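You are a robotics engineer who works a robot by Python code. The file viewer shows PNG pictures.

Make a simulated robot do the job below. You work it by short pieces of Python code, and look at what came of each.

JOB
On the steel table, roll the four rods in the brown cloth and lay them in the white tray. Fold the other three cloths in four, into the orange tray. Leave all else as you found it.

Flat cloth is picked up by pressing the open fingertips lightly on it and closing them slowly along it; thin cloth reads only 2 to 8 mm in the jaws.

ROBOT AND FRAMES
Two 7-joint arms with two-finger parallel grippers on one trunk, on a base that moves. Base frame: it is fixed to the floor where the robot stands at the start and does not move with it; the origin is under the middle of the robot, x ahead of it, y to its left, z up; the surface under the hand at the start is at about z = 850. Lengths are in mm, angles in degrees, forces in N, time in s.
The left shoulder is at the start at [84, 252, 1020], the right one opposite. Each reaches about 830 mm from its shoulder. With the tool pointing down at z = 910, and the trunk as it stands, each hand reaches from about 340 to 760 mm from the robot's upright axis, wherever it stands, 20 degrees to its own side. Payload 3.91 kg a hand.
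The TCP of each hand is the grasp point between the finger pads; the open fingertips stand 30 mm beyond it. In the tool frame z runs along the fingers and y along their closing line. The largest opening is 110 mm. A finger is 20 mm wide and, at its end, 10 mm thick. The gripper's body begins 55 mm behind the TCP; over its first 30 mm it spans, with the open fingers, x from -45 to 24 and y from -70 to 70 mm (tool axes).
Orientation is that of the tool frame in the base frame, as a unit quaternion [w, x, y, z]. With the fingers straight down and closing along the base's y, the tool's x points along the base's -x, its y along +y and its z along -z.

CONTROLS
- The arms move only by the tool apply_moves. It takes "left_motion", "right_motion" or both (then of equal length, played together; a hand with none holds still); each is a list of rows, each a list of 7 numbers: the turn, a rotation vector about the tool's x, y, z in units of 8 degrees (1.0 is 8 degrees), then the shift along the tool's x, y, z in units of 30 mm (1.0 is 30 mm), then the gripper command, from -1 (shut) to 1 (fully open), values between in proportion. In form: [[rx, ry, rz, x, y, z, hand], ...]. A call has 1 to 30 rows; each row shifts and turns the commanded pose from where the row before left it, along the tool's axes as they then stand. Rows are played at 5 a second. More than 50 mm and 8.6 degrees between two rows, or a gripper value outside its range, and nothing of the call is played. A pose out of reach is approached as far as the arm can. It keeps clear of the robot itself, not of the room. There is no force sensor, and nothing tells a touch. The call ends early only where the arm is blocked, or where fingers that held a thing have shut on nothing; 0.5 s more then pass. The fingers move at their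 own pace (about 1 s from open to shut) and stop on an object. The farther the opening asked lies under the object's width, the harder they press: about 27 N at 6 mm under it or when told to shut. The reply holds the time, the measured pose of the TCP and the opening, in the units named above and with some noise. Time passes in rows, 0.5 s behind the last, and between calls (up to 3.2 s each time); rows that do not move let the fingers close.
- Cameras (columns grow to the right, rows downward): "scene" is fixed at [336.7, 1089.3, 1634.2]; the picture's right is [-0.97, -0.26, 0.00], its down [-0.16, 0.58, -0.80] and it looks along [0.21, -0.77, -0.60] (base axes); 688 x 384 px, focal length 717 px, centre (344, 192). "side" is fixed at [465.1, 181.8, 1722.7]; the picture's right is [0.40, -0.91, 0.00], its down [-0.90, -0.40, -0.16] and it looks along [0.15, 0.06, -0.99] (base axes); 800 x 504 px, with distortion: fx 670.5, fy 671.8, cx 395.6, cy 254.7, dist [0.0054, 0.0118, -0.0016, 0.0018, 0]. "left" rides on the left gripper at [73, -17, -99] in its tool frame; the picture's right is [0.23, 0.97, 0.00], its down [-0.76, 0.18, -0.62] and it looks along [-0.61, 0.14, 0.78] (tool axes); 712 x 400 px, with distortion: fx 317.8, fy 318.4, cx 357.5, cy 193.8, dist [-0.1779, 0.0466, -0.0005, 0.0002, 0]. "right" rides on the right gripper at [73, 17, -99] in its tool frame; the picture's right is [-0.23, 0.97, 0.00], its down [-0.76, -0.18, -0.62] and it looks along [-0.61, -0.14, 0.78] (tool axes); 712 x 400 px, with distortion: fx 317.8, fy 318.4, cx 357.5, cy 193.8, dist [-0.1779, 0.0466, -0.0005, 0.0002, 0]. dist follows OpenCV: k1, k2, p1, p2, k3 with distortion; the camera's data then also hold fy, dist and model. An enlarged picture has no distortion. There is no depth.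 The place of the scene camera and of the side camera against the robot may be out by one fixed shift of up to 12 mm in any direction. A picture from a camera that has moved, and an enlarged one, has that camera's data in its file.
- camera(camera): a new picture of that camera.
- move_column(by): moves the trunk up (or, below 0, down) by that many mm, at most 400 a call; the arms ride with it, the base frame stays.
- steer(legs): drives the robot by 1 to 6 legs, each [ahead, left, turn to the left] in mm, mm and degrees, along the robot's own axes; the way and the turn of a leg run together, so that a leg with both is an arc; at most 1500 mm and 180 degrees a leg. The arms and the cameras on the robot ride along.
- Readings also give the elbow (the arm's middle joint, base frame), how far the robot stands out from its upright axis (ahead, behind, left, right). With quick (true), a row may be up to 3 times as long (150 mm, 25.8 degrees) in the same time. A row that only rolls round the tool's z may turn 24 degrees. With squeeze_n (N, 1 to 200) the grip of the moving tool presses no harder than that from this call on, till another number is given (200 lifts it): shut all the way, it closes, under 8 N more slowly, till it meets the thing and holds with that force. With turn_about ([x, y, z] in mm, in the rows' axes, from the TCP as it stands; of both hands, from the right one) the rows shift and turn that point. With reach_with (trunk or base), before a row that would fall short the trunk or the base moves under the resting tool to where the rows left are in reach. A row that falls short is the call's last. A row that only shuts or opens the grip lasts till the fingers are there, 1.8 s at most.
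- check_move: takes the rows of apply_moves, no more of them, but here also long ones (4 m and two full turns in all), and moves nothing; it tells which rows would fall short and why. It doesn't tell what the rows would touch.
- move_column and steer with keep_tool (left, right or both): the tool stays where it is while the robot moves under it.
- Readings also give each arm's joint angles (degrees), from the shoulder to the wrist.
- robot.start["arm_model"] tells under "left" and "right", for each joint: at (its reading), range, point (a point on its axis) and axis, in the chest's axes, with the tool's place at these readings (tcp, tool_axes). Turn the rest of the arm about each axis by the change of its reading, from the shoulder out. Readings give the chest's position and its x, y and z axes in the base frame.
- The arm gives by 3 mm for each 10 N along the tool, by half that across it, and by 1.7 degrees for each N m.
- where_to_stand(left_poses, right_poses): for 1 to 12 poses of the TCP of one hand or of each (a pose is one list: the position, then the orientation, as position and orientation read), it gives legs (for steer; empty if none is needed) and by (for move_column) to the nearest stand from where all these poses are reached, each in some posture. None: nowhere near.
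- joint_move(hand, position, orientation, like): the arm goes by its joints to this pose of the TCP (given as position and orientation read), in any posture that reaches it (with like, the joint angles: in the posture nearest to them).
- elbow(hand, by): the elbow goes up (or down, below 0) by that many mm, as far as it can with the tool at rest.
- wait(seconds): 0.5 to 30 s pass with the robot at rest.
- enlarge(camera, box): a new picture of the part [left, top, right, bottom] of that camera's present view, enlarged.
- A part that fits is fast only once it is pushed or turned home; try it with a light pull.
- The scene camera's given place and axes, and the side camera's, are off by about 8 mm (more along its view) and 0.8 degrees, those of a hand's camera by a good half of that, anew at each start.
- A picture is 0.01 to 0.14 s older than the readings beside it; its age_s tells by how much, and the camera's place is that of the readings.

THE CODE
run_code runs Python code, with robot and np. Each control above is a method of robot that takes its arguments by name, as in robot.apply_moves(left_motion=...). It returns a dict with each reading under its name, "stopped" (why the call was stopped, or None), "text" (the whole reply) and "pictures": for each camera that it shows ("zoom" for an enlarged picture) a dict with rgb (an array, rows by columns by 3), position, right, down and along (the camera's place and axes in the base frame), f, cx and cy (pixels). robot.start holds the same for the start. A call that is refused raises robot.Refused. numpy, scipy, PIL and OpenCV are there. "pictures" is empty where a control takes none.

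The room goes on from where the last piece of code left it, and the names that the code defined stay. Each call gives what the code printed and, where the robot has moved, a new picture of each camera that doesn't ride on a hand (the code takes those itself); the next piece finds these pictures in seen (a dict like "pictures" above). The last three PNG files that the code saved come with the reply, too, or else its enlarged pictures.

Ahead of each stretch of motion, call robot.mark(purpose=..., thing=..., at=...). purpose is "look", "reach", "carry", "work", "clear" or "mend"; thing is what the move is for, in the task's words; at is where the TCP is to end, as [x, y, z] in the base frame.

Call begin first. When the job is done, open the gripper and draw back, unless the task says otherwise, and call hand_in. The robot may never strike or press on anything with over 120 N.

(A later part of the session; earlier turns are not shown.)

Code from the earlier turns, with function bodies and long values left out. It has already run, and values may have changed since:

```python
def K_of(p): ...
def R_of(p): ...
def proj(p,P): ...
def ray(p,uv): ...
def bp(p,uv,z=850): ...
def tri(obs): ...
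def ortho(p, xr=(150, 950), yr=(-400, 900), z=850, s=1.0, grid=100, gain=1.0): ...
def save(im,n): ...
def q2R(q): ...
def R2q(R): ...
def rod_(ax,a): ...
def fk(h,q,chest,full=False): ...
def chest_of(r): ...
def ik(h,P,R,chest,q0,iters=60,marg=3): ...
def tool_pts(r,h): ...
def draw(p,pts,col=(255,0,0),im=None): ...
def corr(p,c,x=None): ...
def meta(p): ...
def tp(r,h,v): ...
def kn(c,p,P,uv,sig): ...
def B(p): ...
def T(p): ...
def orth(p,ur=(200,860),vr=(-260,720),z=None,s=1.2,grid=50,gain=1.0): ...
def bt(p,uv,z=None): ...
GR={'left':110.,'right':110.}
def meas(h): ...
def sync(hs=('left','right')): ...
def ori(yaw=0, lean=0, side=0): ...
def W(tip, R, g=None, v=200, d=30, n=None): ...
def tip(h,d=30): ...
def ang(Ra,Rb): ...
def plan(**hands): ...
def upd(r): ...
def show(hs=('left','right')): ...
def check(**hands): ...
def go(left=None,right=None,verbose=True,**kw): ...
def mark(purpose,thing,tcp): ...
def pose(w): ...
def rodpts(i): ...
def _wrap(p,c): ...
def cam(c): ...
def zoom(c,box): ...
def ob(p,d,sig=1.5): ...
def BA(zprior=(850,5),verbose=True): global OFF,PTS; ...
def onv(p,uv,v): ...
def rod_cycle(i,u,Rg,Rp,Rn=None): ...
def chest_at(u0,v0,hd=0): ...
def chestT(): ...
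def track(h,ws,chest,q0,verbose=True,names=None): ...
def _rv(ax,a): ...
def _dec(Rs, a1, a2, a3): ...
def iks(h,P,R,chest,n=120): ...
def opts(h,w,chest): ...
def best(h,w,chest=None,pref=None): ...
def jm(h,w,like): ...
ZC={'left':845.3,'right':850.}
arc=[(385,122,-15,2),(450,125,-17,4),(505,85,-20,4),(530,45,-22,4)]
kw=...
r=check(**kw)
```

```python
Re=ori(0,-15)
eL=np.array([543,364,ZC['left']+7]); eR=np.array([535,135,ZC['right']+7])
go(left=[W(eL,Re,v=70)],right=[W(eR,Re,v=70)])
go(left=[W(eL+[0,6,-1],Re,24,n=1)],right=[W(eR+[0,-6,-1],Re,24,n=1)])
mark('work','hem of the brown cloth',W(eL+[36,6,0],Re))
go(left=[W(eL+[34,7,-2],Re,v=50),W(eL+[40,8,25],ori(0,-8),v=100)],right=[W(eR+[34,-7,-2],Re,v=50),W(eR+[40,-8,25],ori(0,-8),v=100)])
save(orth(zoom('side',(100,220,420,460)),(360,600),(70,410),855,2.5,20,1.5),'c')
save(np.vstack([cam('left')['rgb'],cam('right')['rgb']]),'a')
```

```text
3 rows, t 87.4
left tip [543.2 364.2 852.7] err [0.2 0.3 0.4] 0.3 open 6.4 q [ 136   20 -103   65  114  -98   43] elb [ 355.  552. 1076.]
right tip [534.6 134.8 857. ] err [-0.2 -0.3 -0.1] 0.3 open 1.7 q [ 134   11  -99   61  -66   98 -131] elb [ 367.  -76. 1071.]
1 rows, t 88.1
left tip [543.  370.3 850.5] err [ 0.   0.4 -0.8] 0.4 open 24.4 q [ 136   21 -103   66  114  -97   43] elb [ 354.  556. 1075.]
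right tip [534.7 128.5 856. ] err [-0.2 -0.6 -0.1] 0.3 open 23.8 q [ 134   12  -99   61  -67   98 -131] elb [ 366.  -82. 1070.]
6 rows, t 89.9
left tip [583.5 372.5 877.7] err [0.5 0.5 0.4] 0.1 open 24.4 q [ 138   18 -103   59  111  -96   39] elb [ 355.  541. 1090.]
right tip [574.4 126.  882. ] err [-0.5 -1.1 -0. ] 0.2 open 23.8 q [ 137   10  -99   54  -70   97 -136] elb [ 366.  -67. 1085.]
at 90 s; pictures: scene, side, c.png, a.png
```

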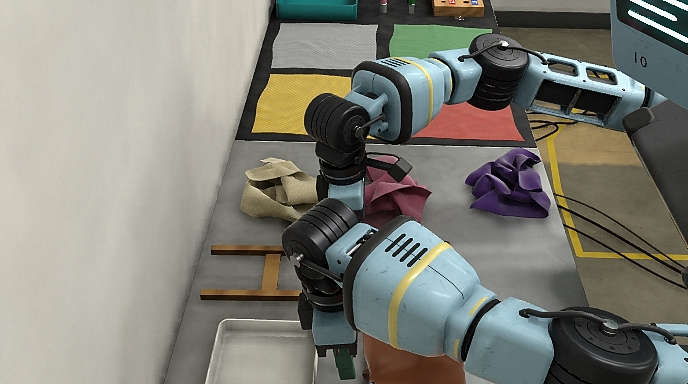

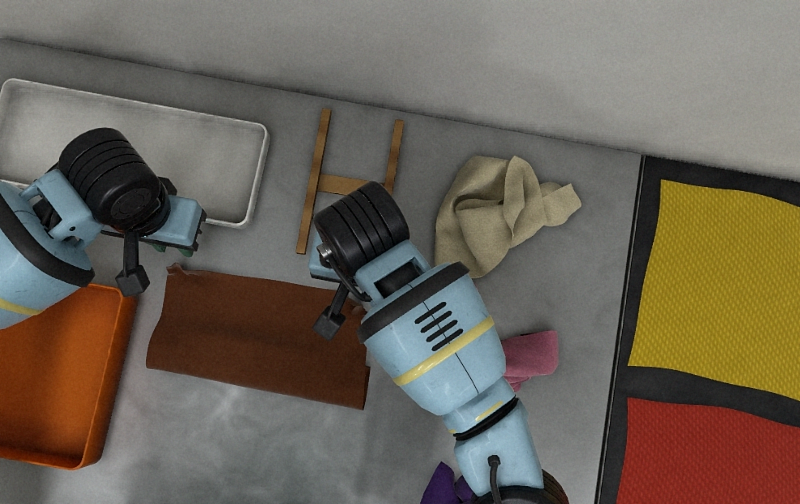

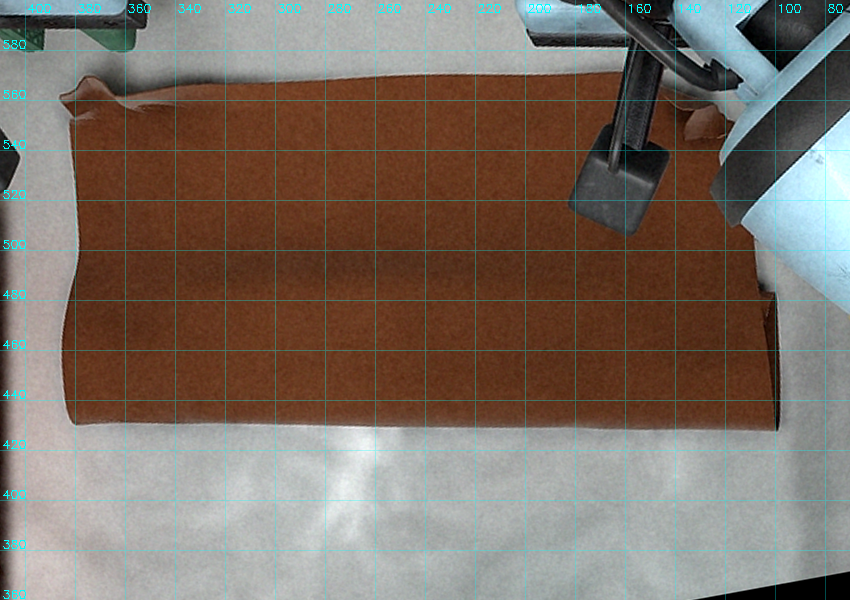

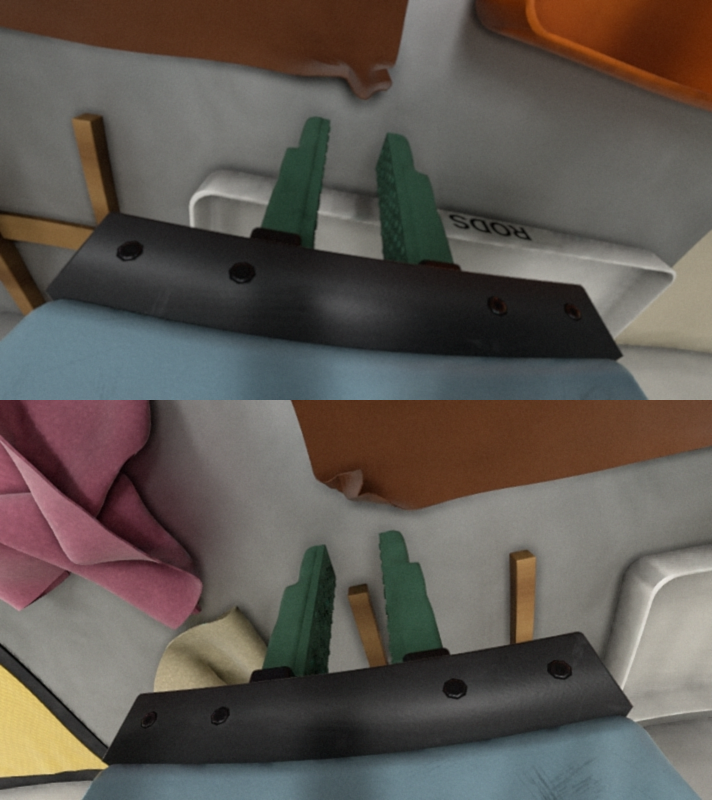

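```python
Rg=ori(-90,0)
mark('reach','rolled rods',W([461,250,848],Rg))
kw=dict(left=[W([540,320,915],ori(-40,-4),50,v=150),W([461,250,900],Rg,80,v=150)],right=[W([545,70,960],ori(0,-4),70,v=150),W([500,-20,1010],ori(0,0),110,v=150)])
r=check(**kw)
if 'short' not in r['text']:
    go(**kw)
    pl=cam('left'); pr=cam('right')
    save(np.vstack([pl['rgb'],pr['rgb']]),'a'); save(orth(pl,(400,600),(90,330),855,3,10,1.5),'b')
```

```text
14 rows: every row is in reach
14 rows, t 93.3
left tip [461.4 249.6 899.2] err [ 0.4 -0.4 -0.8] 0.4 open 80.0 q [141  18 -94  93 105 -91 -16] elb [ 351.  538. 1108.]
right tip [ 500.1  -20.7 1010.1] err [ 0.1 -0.8  0.1] 0.2 open 109.9 q [ 153   39  -96   86  -68  103 -131] elb [ 285. -226. 1149.]
at 93 s; pictures: scene, side, a.png, b.png
```

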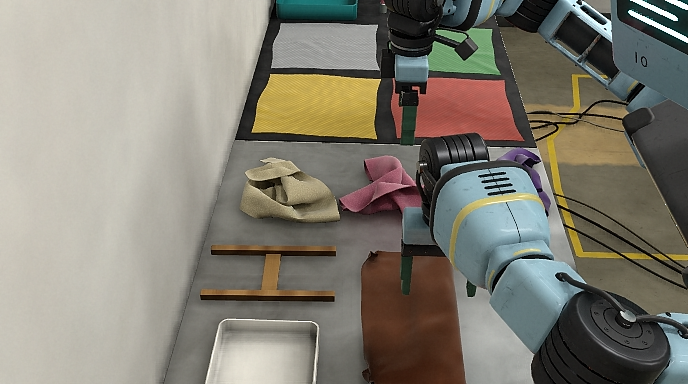

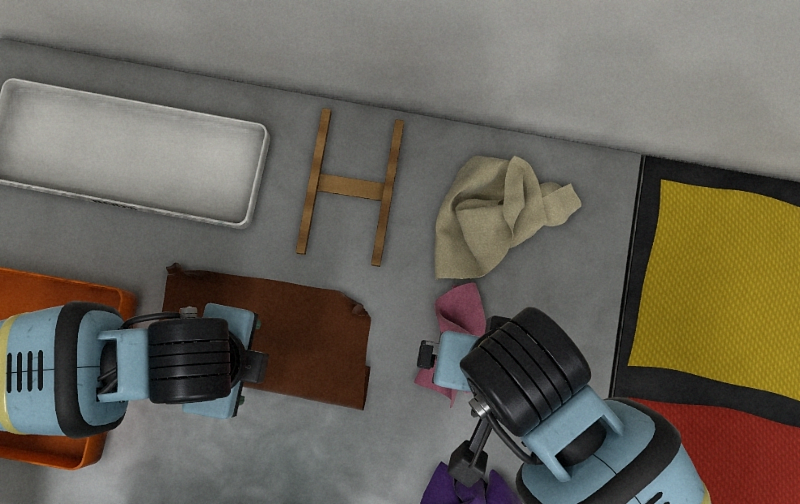

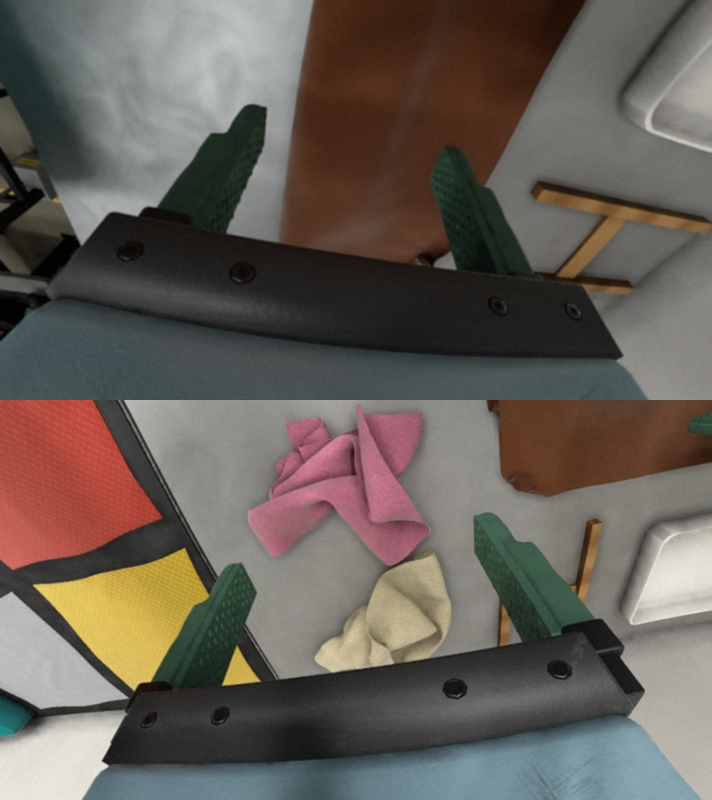

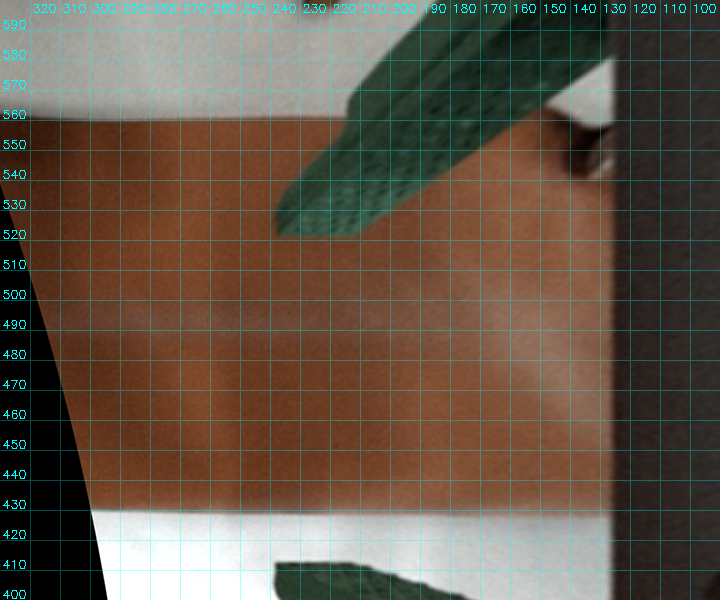

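```python
pg=np.array([461,250,848.5])
go(left=[W(pg+[0,0,14],Rg,v=110),W(pg,Rg,v=40)])
go(left=[W(pg,Rg,24,n=10),W(pg,Rg,0,n=2)])
pl=cam('left'); save(pl['rgb'],'a'); save(zoom('scene',(330,230,520,384))['rgb'],'b'); save(zoom('side',(130,240,410,440))['rgb'],'c')
```

```text
4 rows, t 94.5
left tip [461.5 250.5 847.5] err [ 0.4  0.4 -1. ] 0.2 open 80.0 q [136  18 -97  95 101 -86 -14] elb [ 357.  540. 1084.]
12 rows, t 102.9
left tip [461.2 250.4 847.7] err [ 0.1  0.3 -0.8] 0.4 open 56.3 q [136  18 -97  96 101 -86 -14] elb [ 357.  541. 1085.]
at 105 s; pictures: scene, side, a.png, b.png, c.png
```

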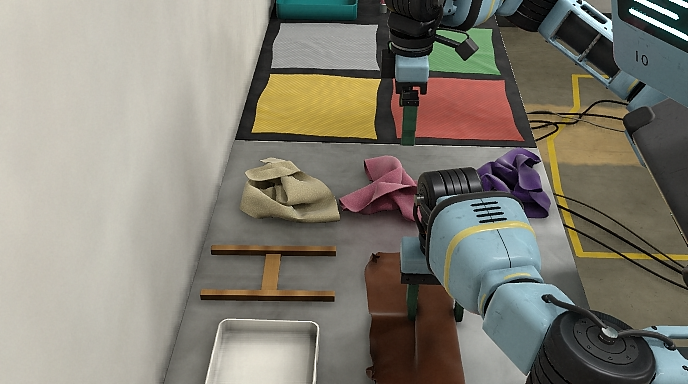

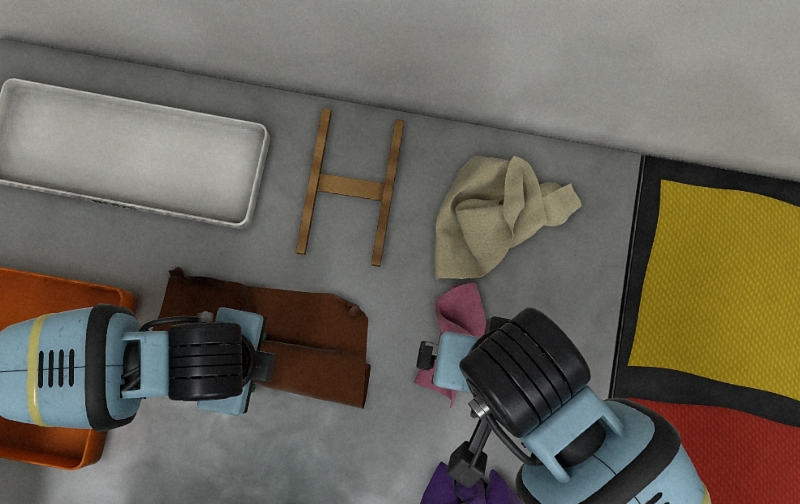

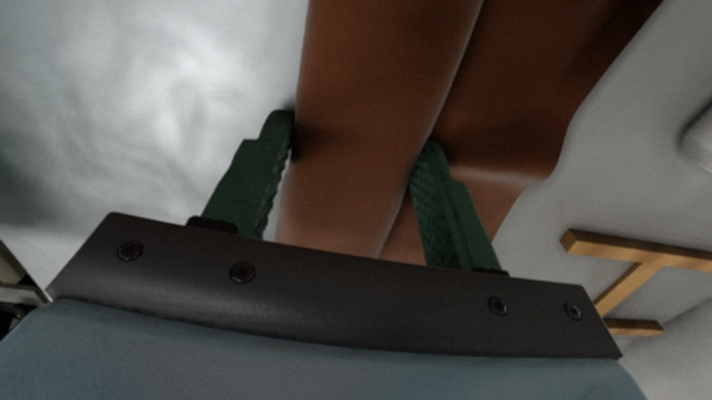

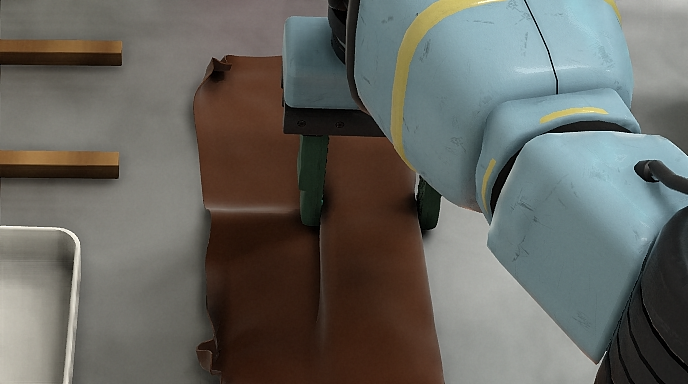

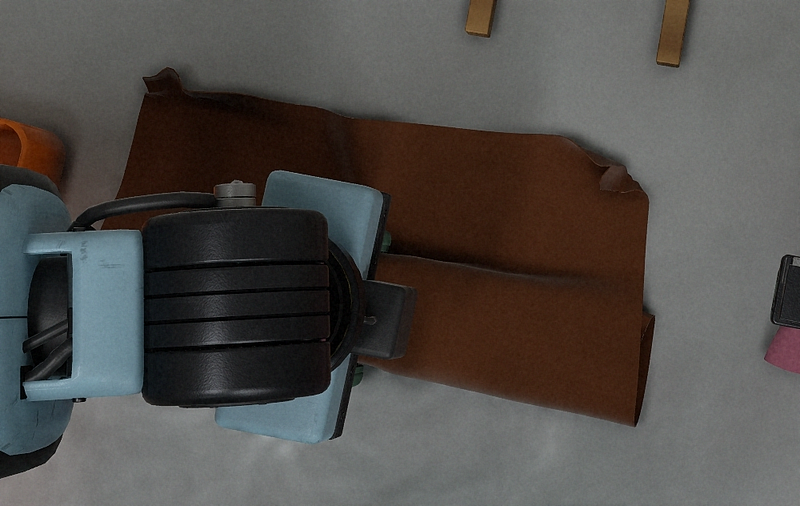

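```python
mark('carry','rolled rods',W([705,470,853],ori(-90,15)))
go(left=[W(pg+[3,0,15],Rg,v=40),W([505,270,925],ori(-90,3),v=110)])
pl=cam('left'); save(pl['rgb'],'a'); save(zoom('scene',(300,200,520,384))['rgb'],'b'); save(zoom('side',(100,210,410,440))['rgb'],'c')
```

```text
STOPPED stopped in row 5 (left hand): the held thing left the tool; the commanded pose is now the measured one
clock: 106.1
left_position: [420.0, 371.8, 942.0]
left_orientation: [0.012, 0.622, 0.783, 0.015]
left_opening: 0.0
left_joint angles: [140.6, 18.7, -93.0, 87.8, 103.0, -92.0, -21.3]
left_elbow: [216.1, 606.9, 1109.0]
right_position: [490.6, 95.0, 1039.8]
right_orientation: [-0.001, -0.116, 0.993, 0.001]
right_opening: 109.9
right_joint angles: [153.0, 38.9, -96.1, 86.7, -68.3, 102.9, -130.8]
right_elbow: [328.7, -156.0, 1150.1]
left joints allow a turn about the tool's z of: [150.0, -210.0]
trunk travel left (down, up): [-281.0, 233.0]
robot x, y, heading: [-91.3, 197.6, 13.0]
stands out: [600.0, 320.0, 390.0, 510.0]
chest position: [-27.4, 209.6, 1032.5]
chest axes: [[0.8011, 0.1899, -0.5676], [-0.2307, 0.973, 0.0], [0.5523, 0.131, 0.8233]]
stopped in row 5 (left hand): the held thing left the tool; the commanded pose is now the measured one
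left tip [495.4 265.2 912. ] err [ -9.2  -4.8 -13. ] 0.8 open 0.0 q [141  19 -93  88 103 -92 -21] elb [ 350.  541. 1109.]
Traceback (most recent call last):
  File "code45", line 3, in <module>
    go(left=[W(pg+[3,0,15],Rg,v=40),W([505,270,925],ori(-90,3),v=110)])
    ~~^^^^^^^^^^^^^^^^^^^^^^^^^^^^^^^^^^^^^^^^^^^^^^^^^^^^^^^^^^^^^^^^^
  File "code9", line 79, in go
    print('STOPPED',r['stopped']); print(r['text']); show(o); sync(o); raise RuntimeError('stopped')
                                                                       ^^^^^^^^^^^^^^^^^^^^^^^^^^^^^
RuntimeError: stopped
at 106 s; pictures: scene, side
```

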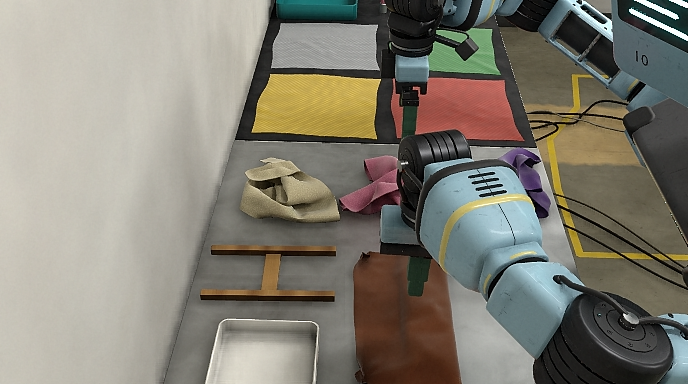

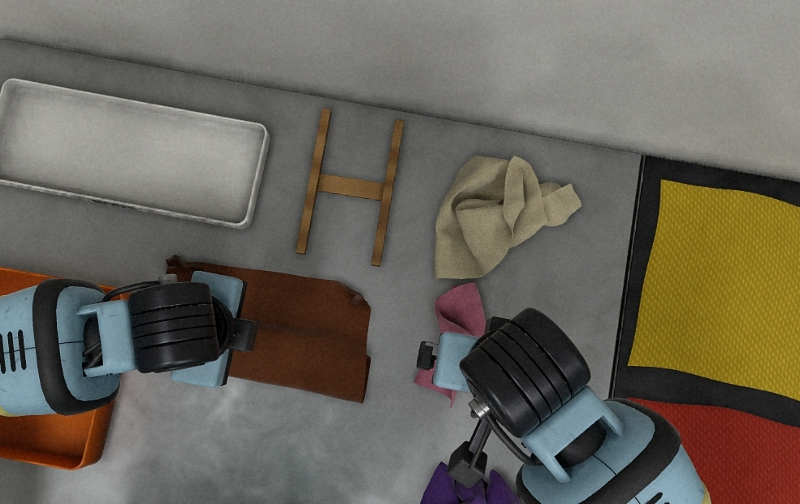

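```python
pl=cam('left'); pr=cam('right'); save(np.vstack([pl['rgb'],zoom('right',(440,0,712,153))['rgb']]),'a'); save(zoom('scene',(330,230,520,384))['rgb'],'b'); save(orth(zoom('side',(130,240,410,440)),(400,620),(70,410),858,2.5,20,1.6),'c')
```

```text
at 107 s; pictures: a.png, b.png, c.png
```

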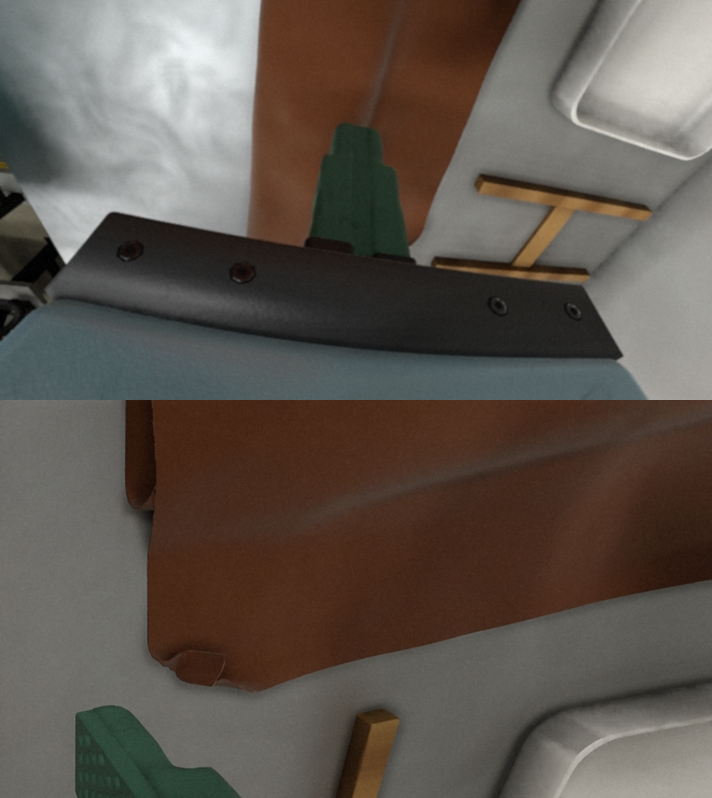

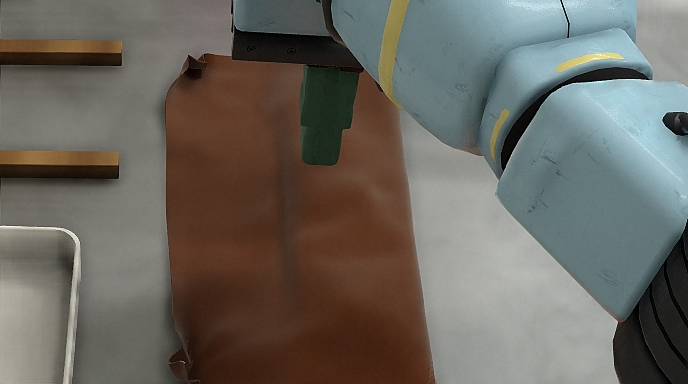

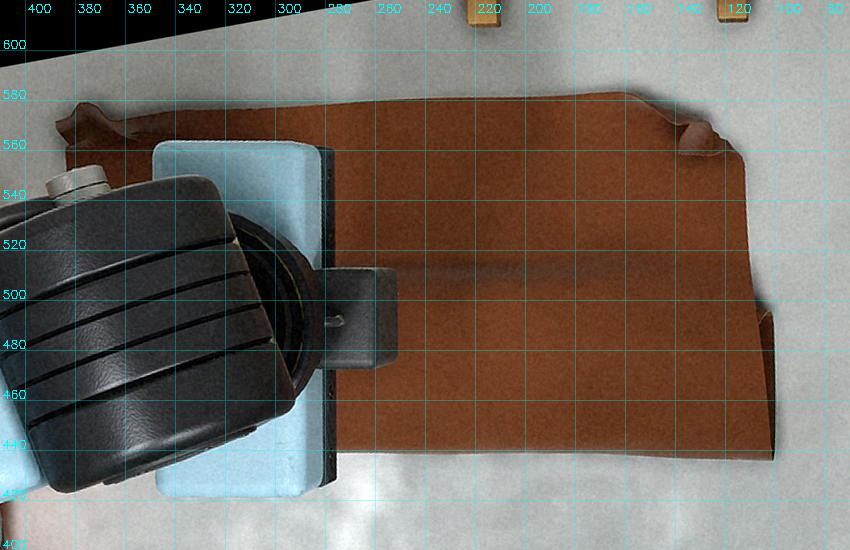

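```python
def opt1(h,w,chest=None):
    chest=chestT() if chest is None else chest
    Q,m,d=iks(h,w['p'],w['R'],chest); k=(Q[:,2]<=0)&((Q[:,5]<0) if h=='left' else (Q[:,5]>0))
    if not k.any(): print(h,(w['p']+30*w['R'][:,2]).round(),'none d',round(d)); return
    i=np.where(k)[0][np.argmax(m[k])]; print(h,(w['p']+30*w['R'][:,2]).round(),'d',round(d),'m',round(m[i]),Q[i].round().astype(int),'elb',fk(h,Q[i],chest,True)[2][3].round())
Rg=ori(-90,0)
Lw=[W([471,368,900],Rg,84),W([471,368,847],Rg),W([500,390,950],ori(-90,5,0)),W([610,500,950],ori(-90,18,0)),W([665,560,930],ori(-90,22,0)),W([700,568,865],ori(-90,25,0))]
Rw=[W([471,126,900],Rg,84),W([471,126,850],Rg),W([500,155,950],ori(-90,5,4)),W([610,265,950],ori(-90,20,18)),W([665,322,930],ori(-90,27,24)),W([700,330,865],ori(-90,30,25))]
for w in Lw: opt1('left',w)
for w in Rw: opt1('right',w)
r=check(left=Lw,right=Rw)
```

```text
left [471. 368. 900.] d 454 m 25 [144  36 -98 101 106 -90 -26] elb [ 311.  632. 1112.]
left [471. 368. 847.] d 446 m 30 [ 139   36 -101  103  101  -85  -25] elb [ 316.  634. 1088.]
left [500. 390. 950.] d 473 m 21 [146  37 -95  96 104 -94 -31] elb [ 302.  638. 1125.]
left [610. 500. 950.] d 524 m 28 [142  43 -93  82  90 -86 -51] elb [ 290.  667. 1097.]
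left [665. 560. 930.] d 565 m 33 [137  42 -91  68  86 -80 -64] elb [ 298.  665. 1077.]
left [700. 568. 865.] d 581 m 42 [127  40 -85  62  79 -73 -67] elb [ 312.  653. 1033.]
right [471. 126. 900.] d 474 m 26 [143  25 -97  96 -74  89 -20] elb [ 339. -153. 1116.]
right [471. 126. 850.] d 467 m 31 [ 139   25 -100   98  -77   84  -19] elb [ 344. -154. 1095.]
right [500. 155. 950.] d 501 m 24 [146  21 -94  89 -73  89 -22] elb [ 339. -132. 1135.]
right [610. 265. 950.] d 567 m 30 [140   7 -91  67 -86  71 -25] elb [ 361.  -51. 1107.]
right [665. 322. 930.] d 605 m 19 [134  -4 -89  50 -94  62 -27] elb [ 364.   11. 1073.]
right [700. 330. 865.] d 624 m 14 [126  -9 -90  38 -98  54 -33] elb [ 361.   42. 1030.]
28 rows: every row is in reach
at 107 s; pictures: scene, side
```

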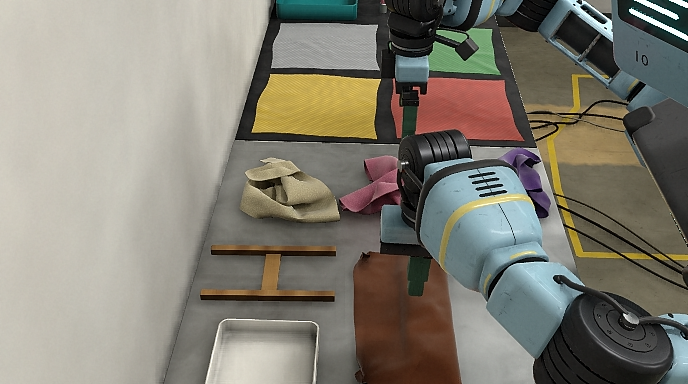

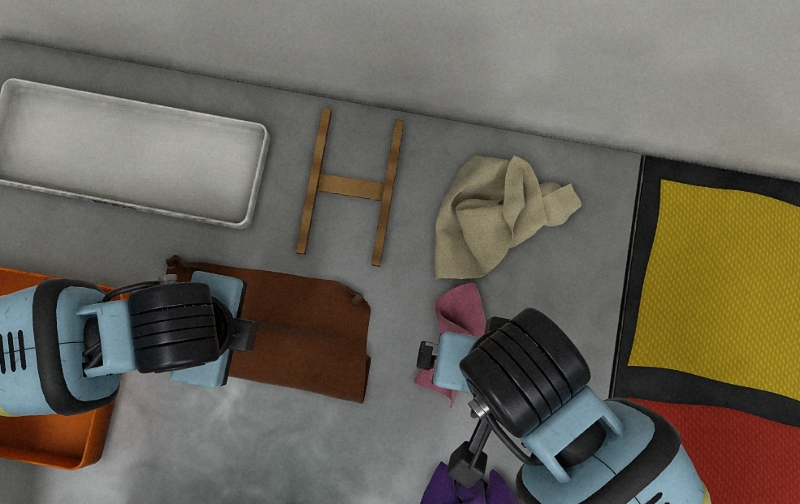

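```python
GR['left']=0.
mark('mend','rolled rods',W([470,367,847],Rg))
go(left=[W([471,367,895],Rg,84,v=120)],right=[W([468,127,899],Rg,84,v=140)])
pl=cam('left'); pr=cam('right')
save(np.vstack([pl['rgb'],pr['rgb']]),'a'); save(np.hstack([orth(pl,(410,600),(290,420),852,4,10,1.5),orth(pr,(410,600),(70,200),855,4,10,1.5)]),'b')
```

```text
13 rows, t 109.7
left tip [470.9 367.7 894.7] err [-0.1  0.6 -0.3] 0.3 open 83.8 q [140  36 -94 101 103 -93 -25] elb [ 316.  633. 1094.]
right tip [467.3 126.6 898.8] err [-0.6 -0.3 -0.2] 0.3 open 84.1 q [ 151   23 -108   96  -67   82  -22] elb [ 327. -145. 1153.]
at 110 s; pictures: scene, side, a.png, b.png
```

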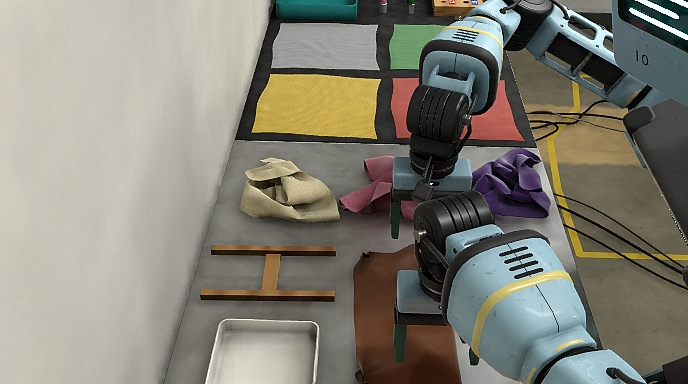

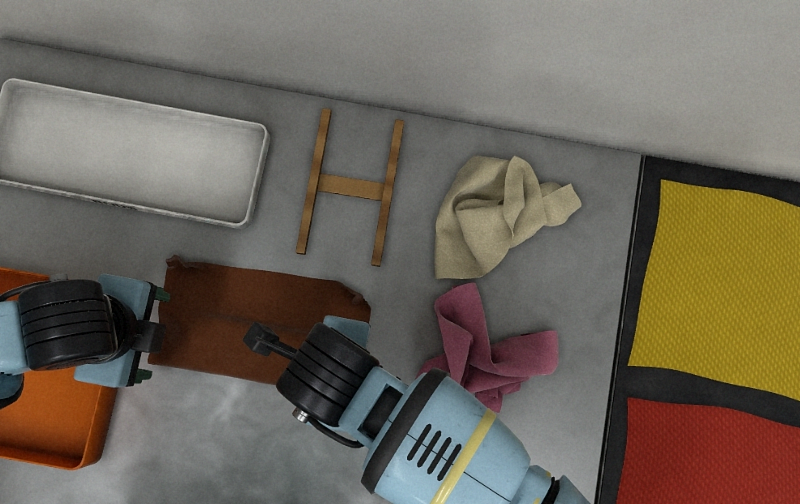

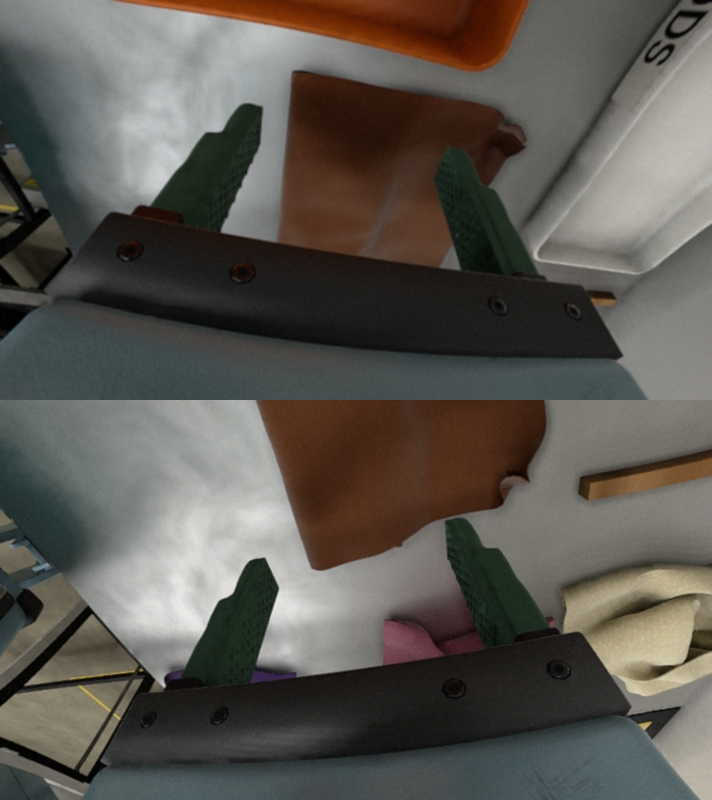

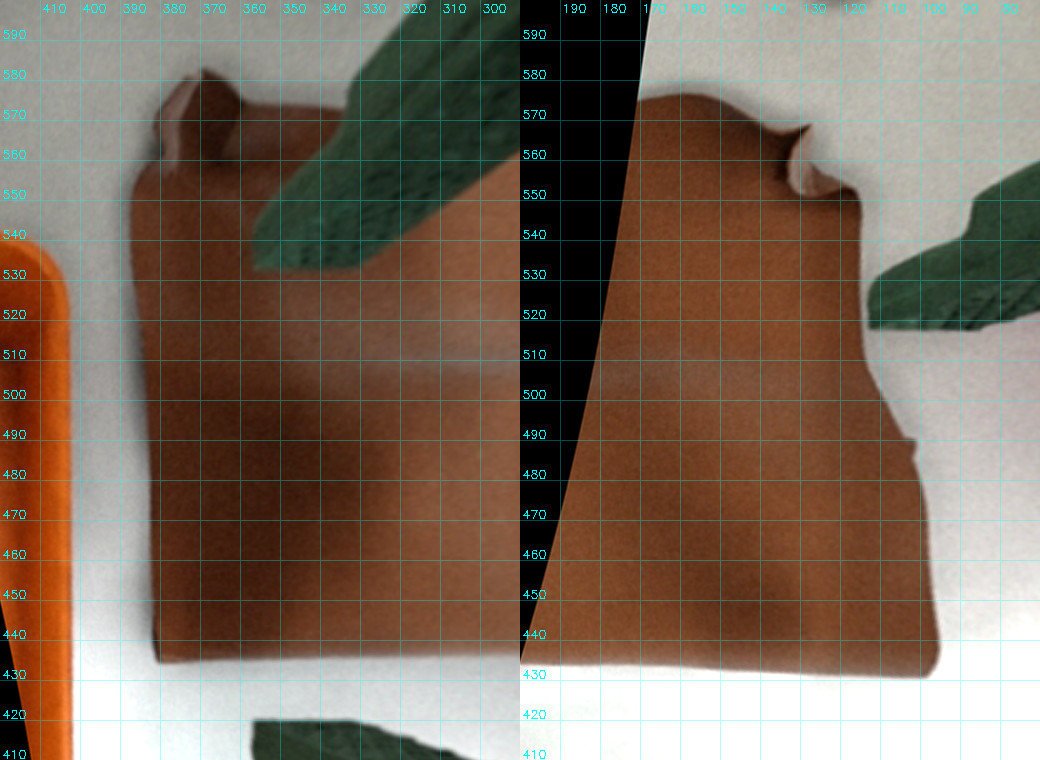

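```python
pL=np.array([468,365,846.8]); pR=np.array([464,129,850.])
go(left=[W(pL+[0,0,13],Rg,82,v=110),W(pL,Rg,v=35)],right=[W(pR+[0,0,13],Rg,82,v=110),W(pR,Rg,v=35)])
go(left=[W(pL+[0,-3,0],Rg,16,n=10),W(pL+[0,-3,0],Rg,0,n=2)],right=[W(pR+[0,3,0],Rg,16,n=10),W(pR+[0,3,0],Rg,0,n=2)])
pl=cam('left'); pr=cam('right')
save(np.vstack([pl['rgb'],pr['rgb']]),'a'); save(zoom('side',(130,240,410,440))['rgb'],'c')
```

```text
4 rows, t 110.9
left tip [468.3 365.2 846.5] err [ 0.2  0.1 -0.3] 0.3 open 80.9 q [135  36 -96 104  98 -89 -24] elb [ 320.  634. 1070.]
right tip [462.9 129.6 849.4] err [-1.   0.5 -0.6] 0.2 open 81.2 q [ 147   23 -111   99  -70   76  -20] elb [ 335. -144. 1135.]
12 rows, t 125.3
left tip [468.2 361.7 846.8] err [ 0.2 -0.3  0. ] 0.2 open 4.3 q [136  36 -96 104  99 -88 -23] elb [ 320.  633. 1073.]
right tip [462.7 131.8 850.5] err [-1.3 -0.4  0.5] 0.3 open 7.5 q [ 147   22 -111   99  -70   76  -20] elb [ 336. -143. 1134.]
at 125 s; pictures: scene, side, a.png, c.png
```

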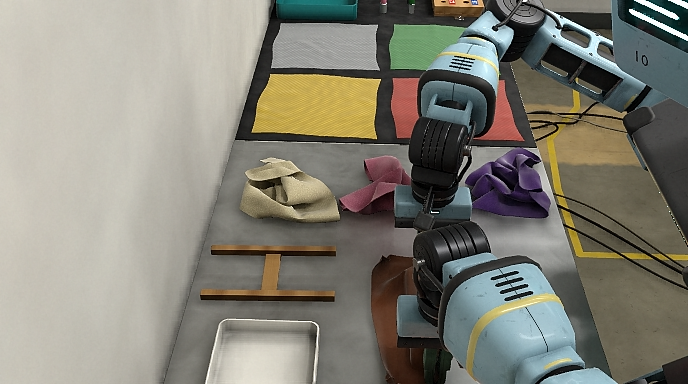

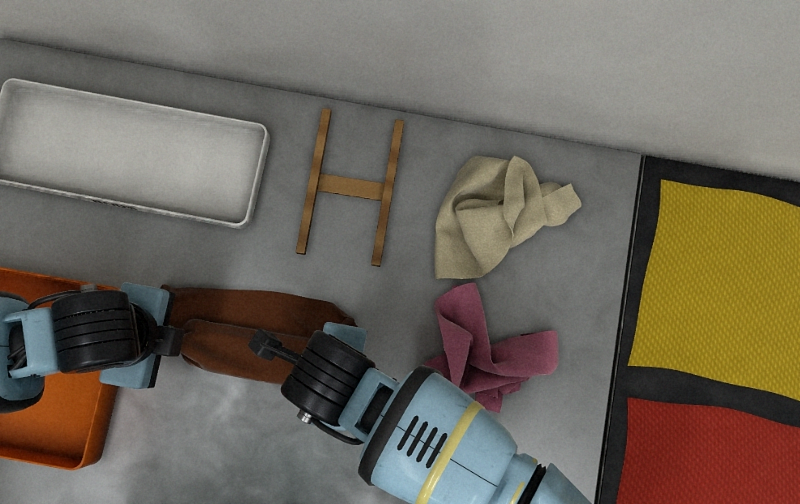

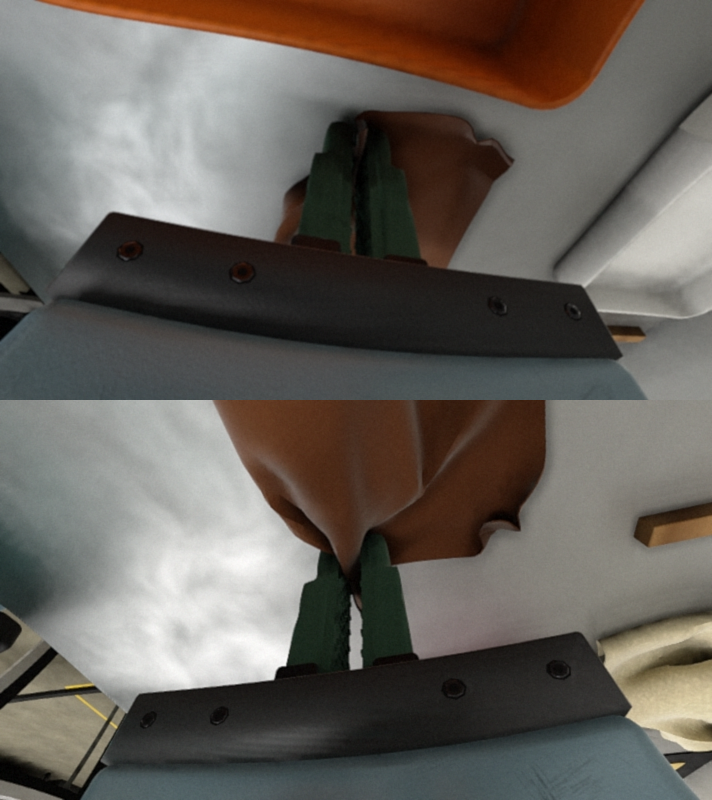

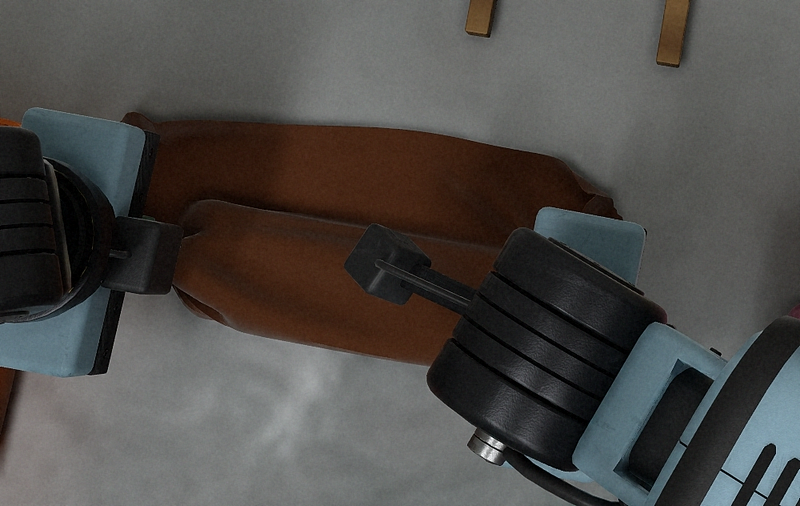

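```python
pL=pL+[0,-3,0]; pR=pR+[0,3,0]
mark('carry','rolled rods',W([700,562,865],ori(-90,22)))
go(left=[W(pL+[0,0,18],Rg,v=30),W(pL+[4,2,48],Rg,v=50)],right=[W(pR+[1,0,18],Rg,v=30),W(pR+[7,2,48],Rg,v=50)])
pl=cam('left'); pr=cam('right')
save(np.vstack([pl['rgb'],pr['rgb']]),'a'); save(zoom('side',(130,240,410,440))['rgb'],'c'); save(zoom('scene',(330,200,560,384))['rgb'],'b')
```

```text
8 rows, t 127.4
left tip [472.2 363.6 894.9] err [ 0.2 -0.5  0.1] 0.2 open 4.3 q [139  35 -93 101 102 -93 -24] elb [ 317.  630. 1092.]
right tip [470.1 134.  897.2] err [-0.8 -0.1 -0.8] 0.2 open 4.3 q [ 151   22 -108   95  -66   80  -23] elb [ 329. -138. 1155.]
at 128 s; pictures: scene, side, a.png, c.png, b.png
```

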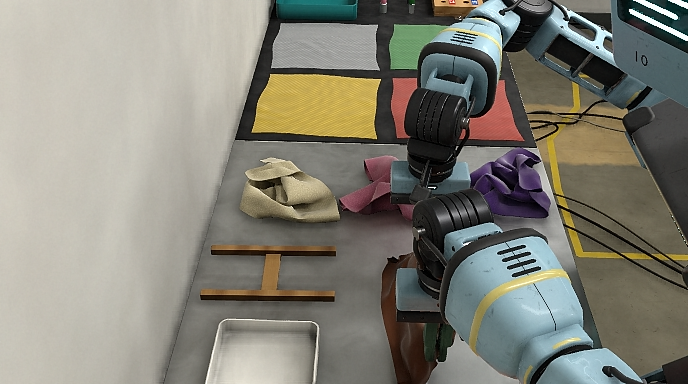

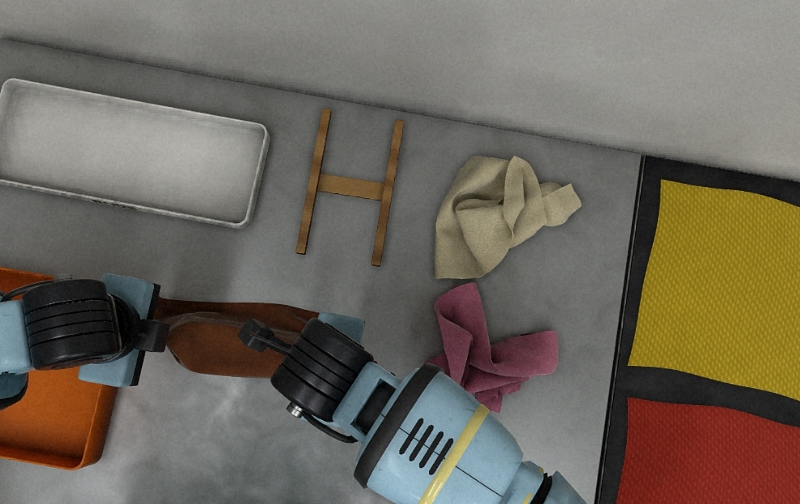

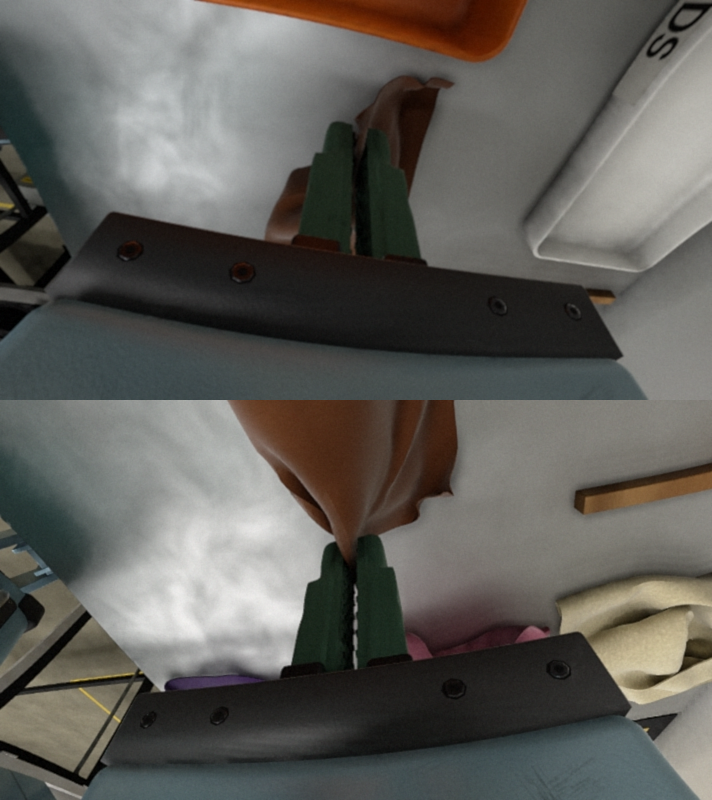

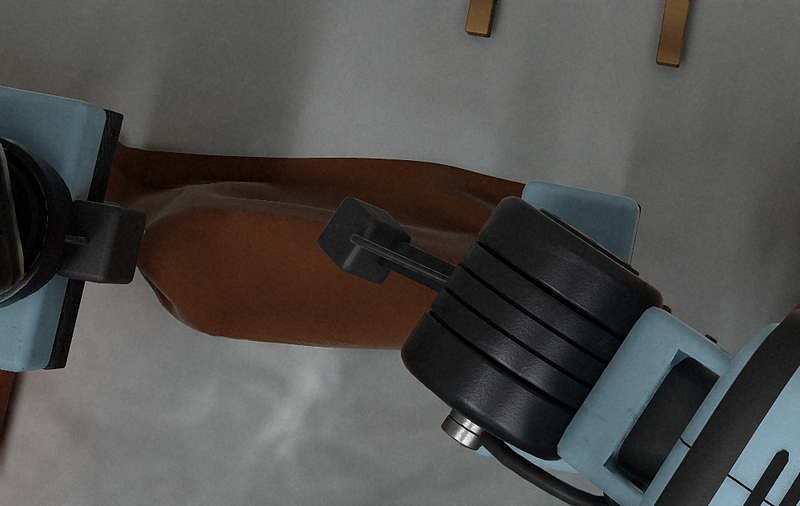

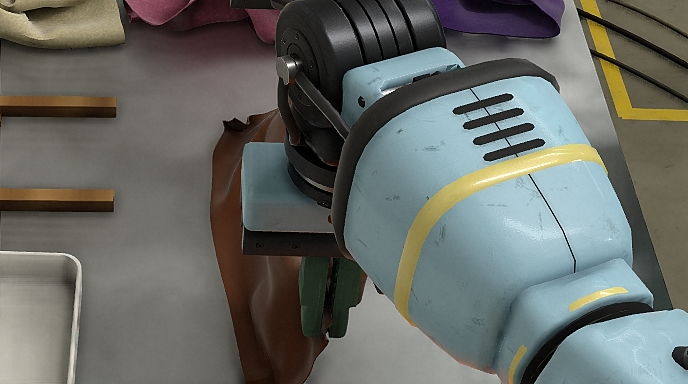

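```python
a=zoom('left',(240,50,480,260)); b=zoom('right',(210,0,490,230))
save(np.vstack([np.clip(a['rgb']*1.5,0,255).astype(np.uint8),np.clip(b['rgb']*1.3,0,255).astype(np.uint8)]),'a')
c=zoom('scene',(370,310,470,384)); save(c['rgb'],'b'); d=zoom('side',(140,285,260,385)); save(np.clip(d['rgb']*1.6,0,255).astype(np.uint8),'c')
```

```text
at 128 s; pictures: a.png, b.png, c.png
```

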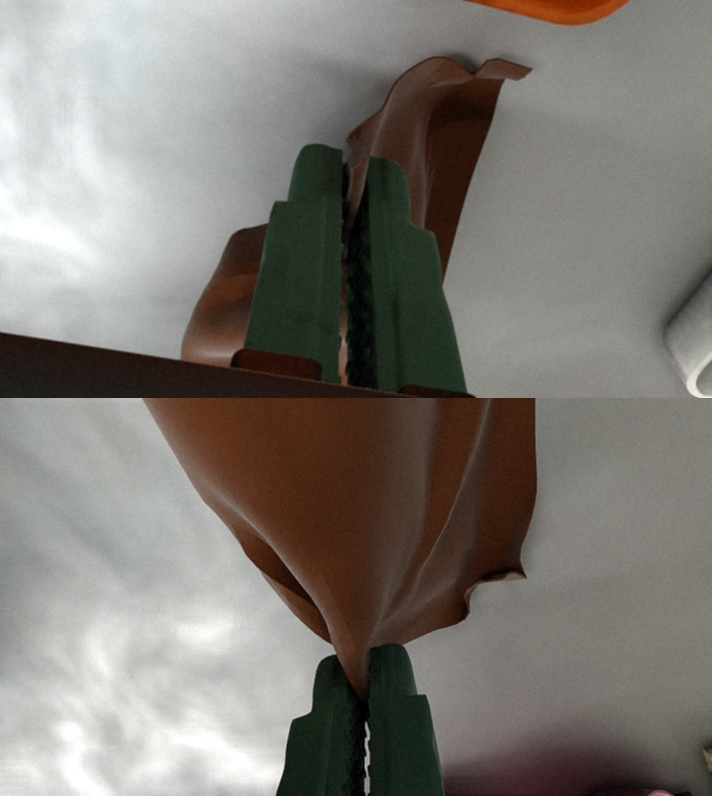

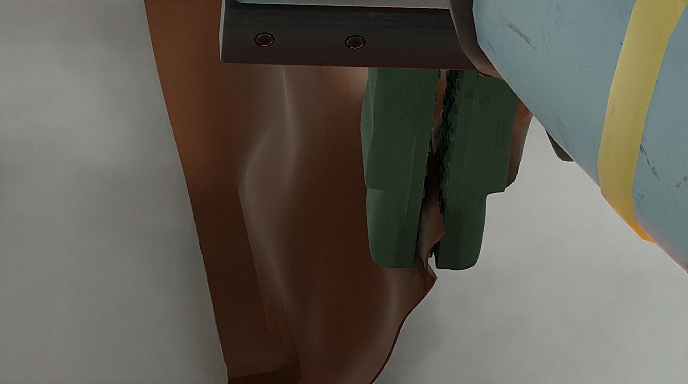

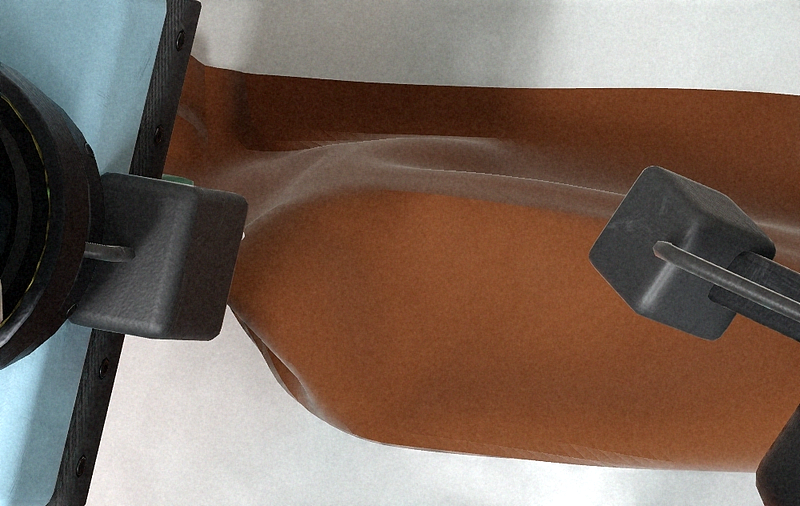

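```python
for o in ([(a,(232,232)),(d,(290,395))],[(c,(510,186)),(d,(290,395))],[(a,(181,357)),(d,(350,438))]):
    X,e=tri(o); print(T(X),e)
for z in (853,870,890): print(z,bt(d,[(350,438),(750,470),(400,140),(400,85)],z),bt(b,[(205,105),(143,2)],z),bt(a,[(232,232),(181,357)],z))
```

```text
[445.59 333.7  881.77] [np.float64(0.4461620982889644), np.float64(0.4461620982891709)]
[445.86 333.59 881.87] [np.float64(0.7227803639714895), np.float64(0.7227803639715846)]
[439.34 308.58 910.07] [np.float64(0.2290084722037643), np.float64(0.22900847220371504)]
853 [[435.68 325.4  853.  ]
 [445.95 224.26 853.  ]
 [511.35 329.81 853.  ]
 [525.12 332.97 853.  ]] [[428.68 182.77 853.  ]
 [423.15 212.05 853.  ]] [[443.77 312.97 853.  ]
 [429.88 243.85 853.  ]]
870 [[436.84 320.38 870.  ]
 [446.9  221.23 870.  ]
 [511.03 324.7  870.  ]
 [524.53 327.8  870.  ]] [[434.63 185.47 870.  ]
 [429.66 211.83 870.  ]] [[445.11 325.23 870.  ]
 [432.63 263.13 870.  ]]
890 [[438.2  314.48 890.  ]
 [448.03 217.65 890.  ]
 [510.65 318.7  890.  ]
 [523.84 321.73 890.  ]] [[441.64 188.65 890.  ]
 [437.31 211.58 890.  ]] [[446.68 339.65 890.  ]
 [435.86 285.81 890.  ]]
at 128 s; pictures: none, as the robot has not moved
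```

```python
path=[(525,372,928,5,2),(585,440,940,13,10),(612,535,935,20,18),(650,560,925,24,22),(692,562,912,27,24)]
kw=dict(left=[W([u,v,z+6],ori(-90,l,0),d=22,v=110) for u,v,z,l,s in path],right=[W([u-2,v-229,z+9],ori(-90,l,s),d=22,v=110) for u,v,z,l,s in path])
r=check(**kw)
if 'short' not in r['text']:
    go(**kw)
    pl=cam('left'); pr=cam('right')
    save(np.vstack([pl['rgb'],pr['rgb']]),'a'); save(zoom('side',(0,60,290,250))['rgb'],'c')
```

```text
18 rows: right hand would fall short: row 18 (row 18: the arm would meet the robot's body; short by 18.0 mm and 2.0 degrees; no clear posture reaches the last pose from here; it does with the base 100.0 mm ahead and 0.0 to the left; it does with the tool turned by [12.0, -9.0, 0.0] degrees about the base axes; with reach_with the robot looks for a place from which the rows are in reach)
at 128 s; pictures: scene, side
```

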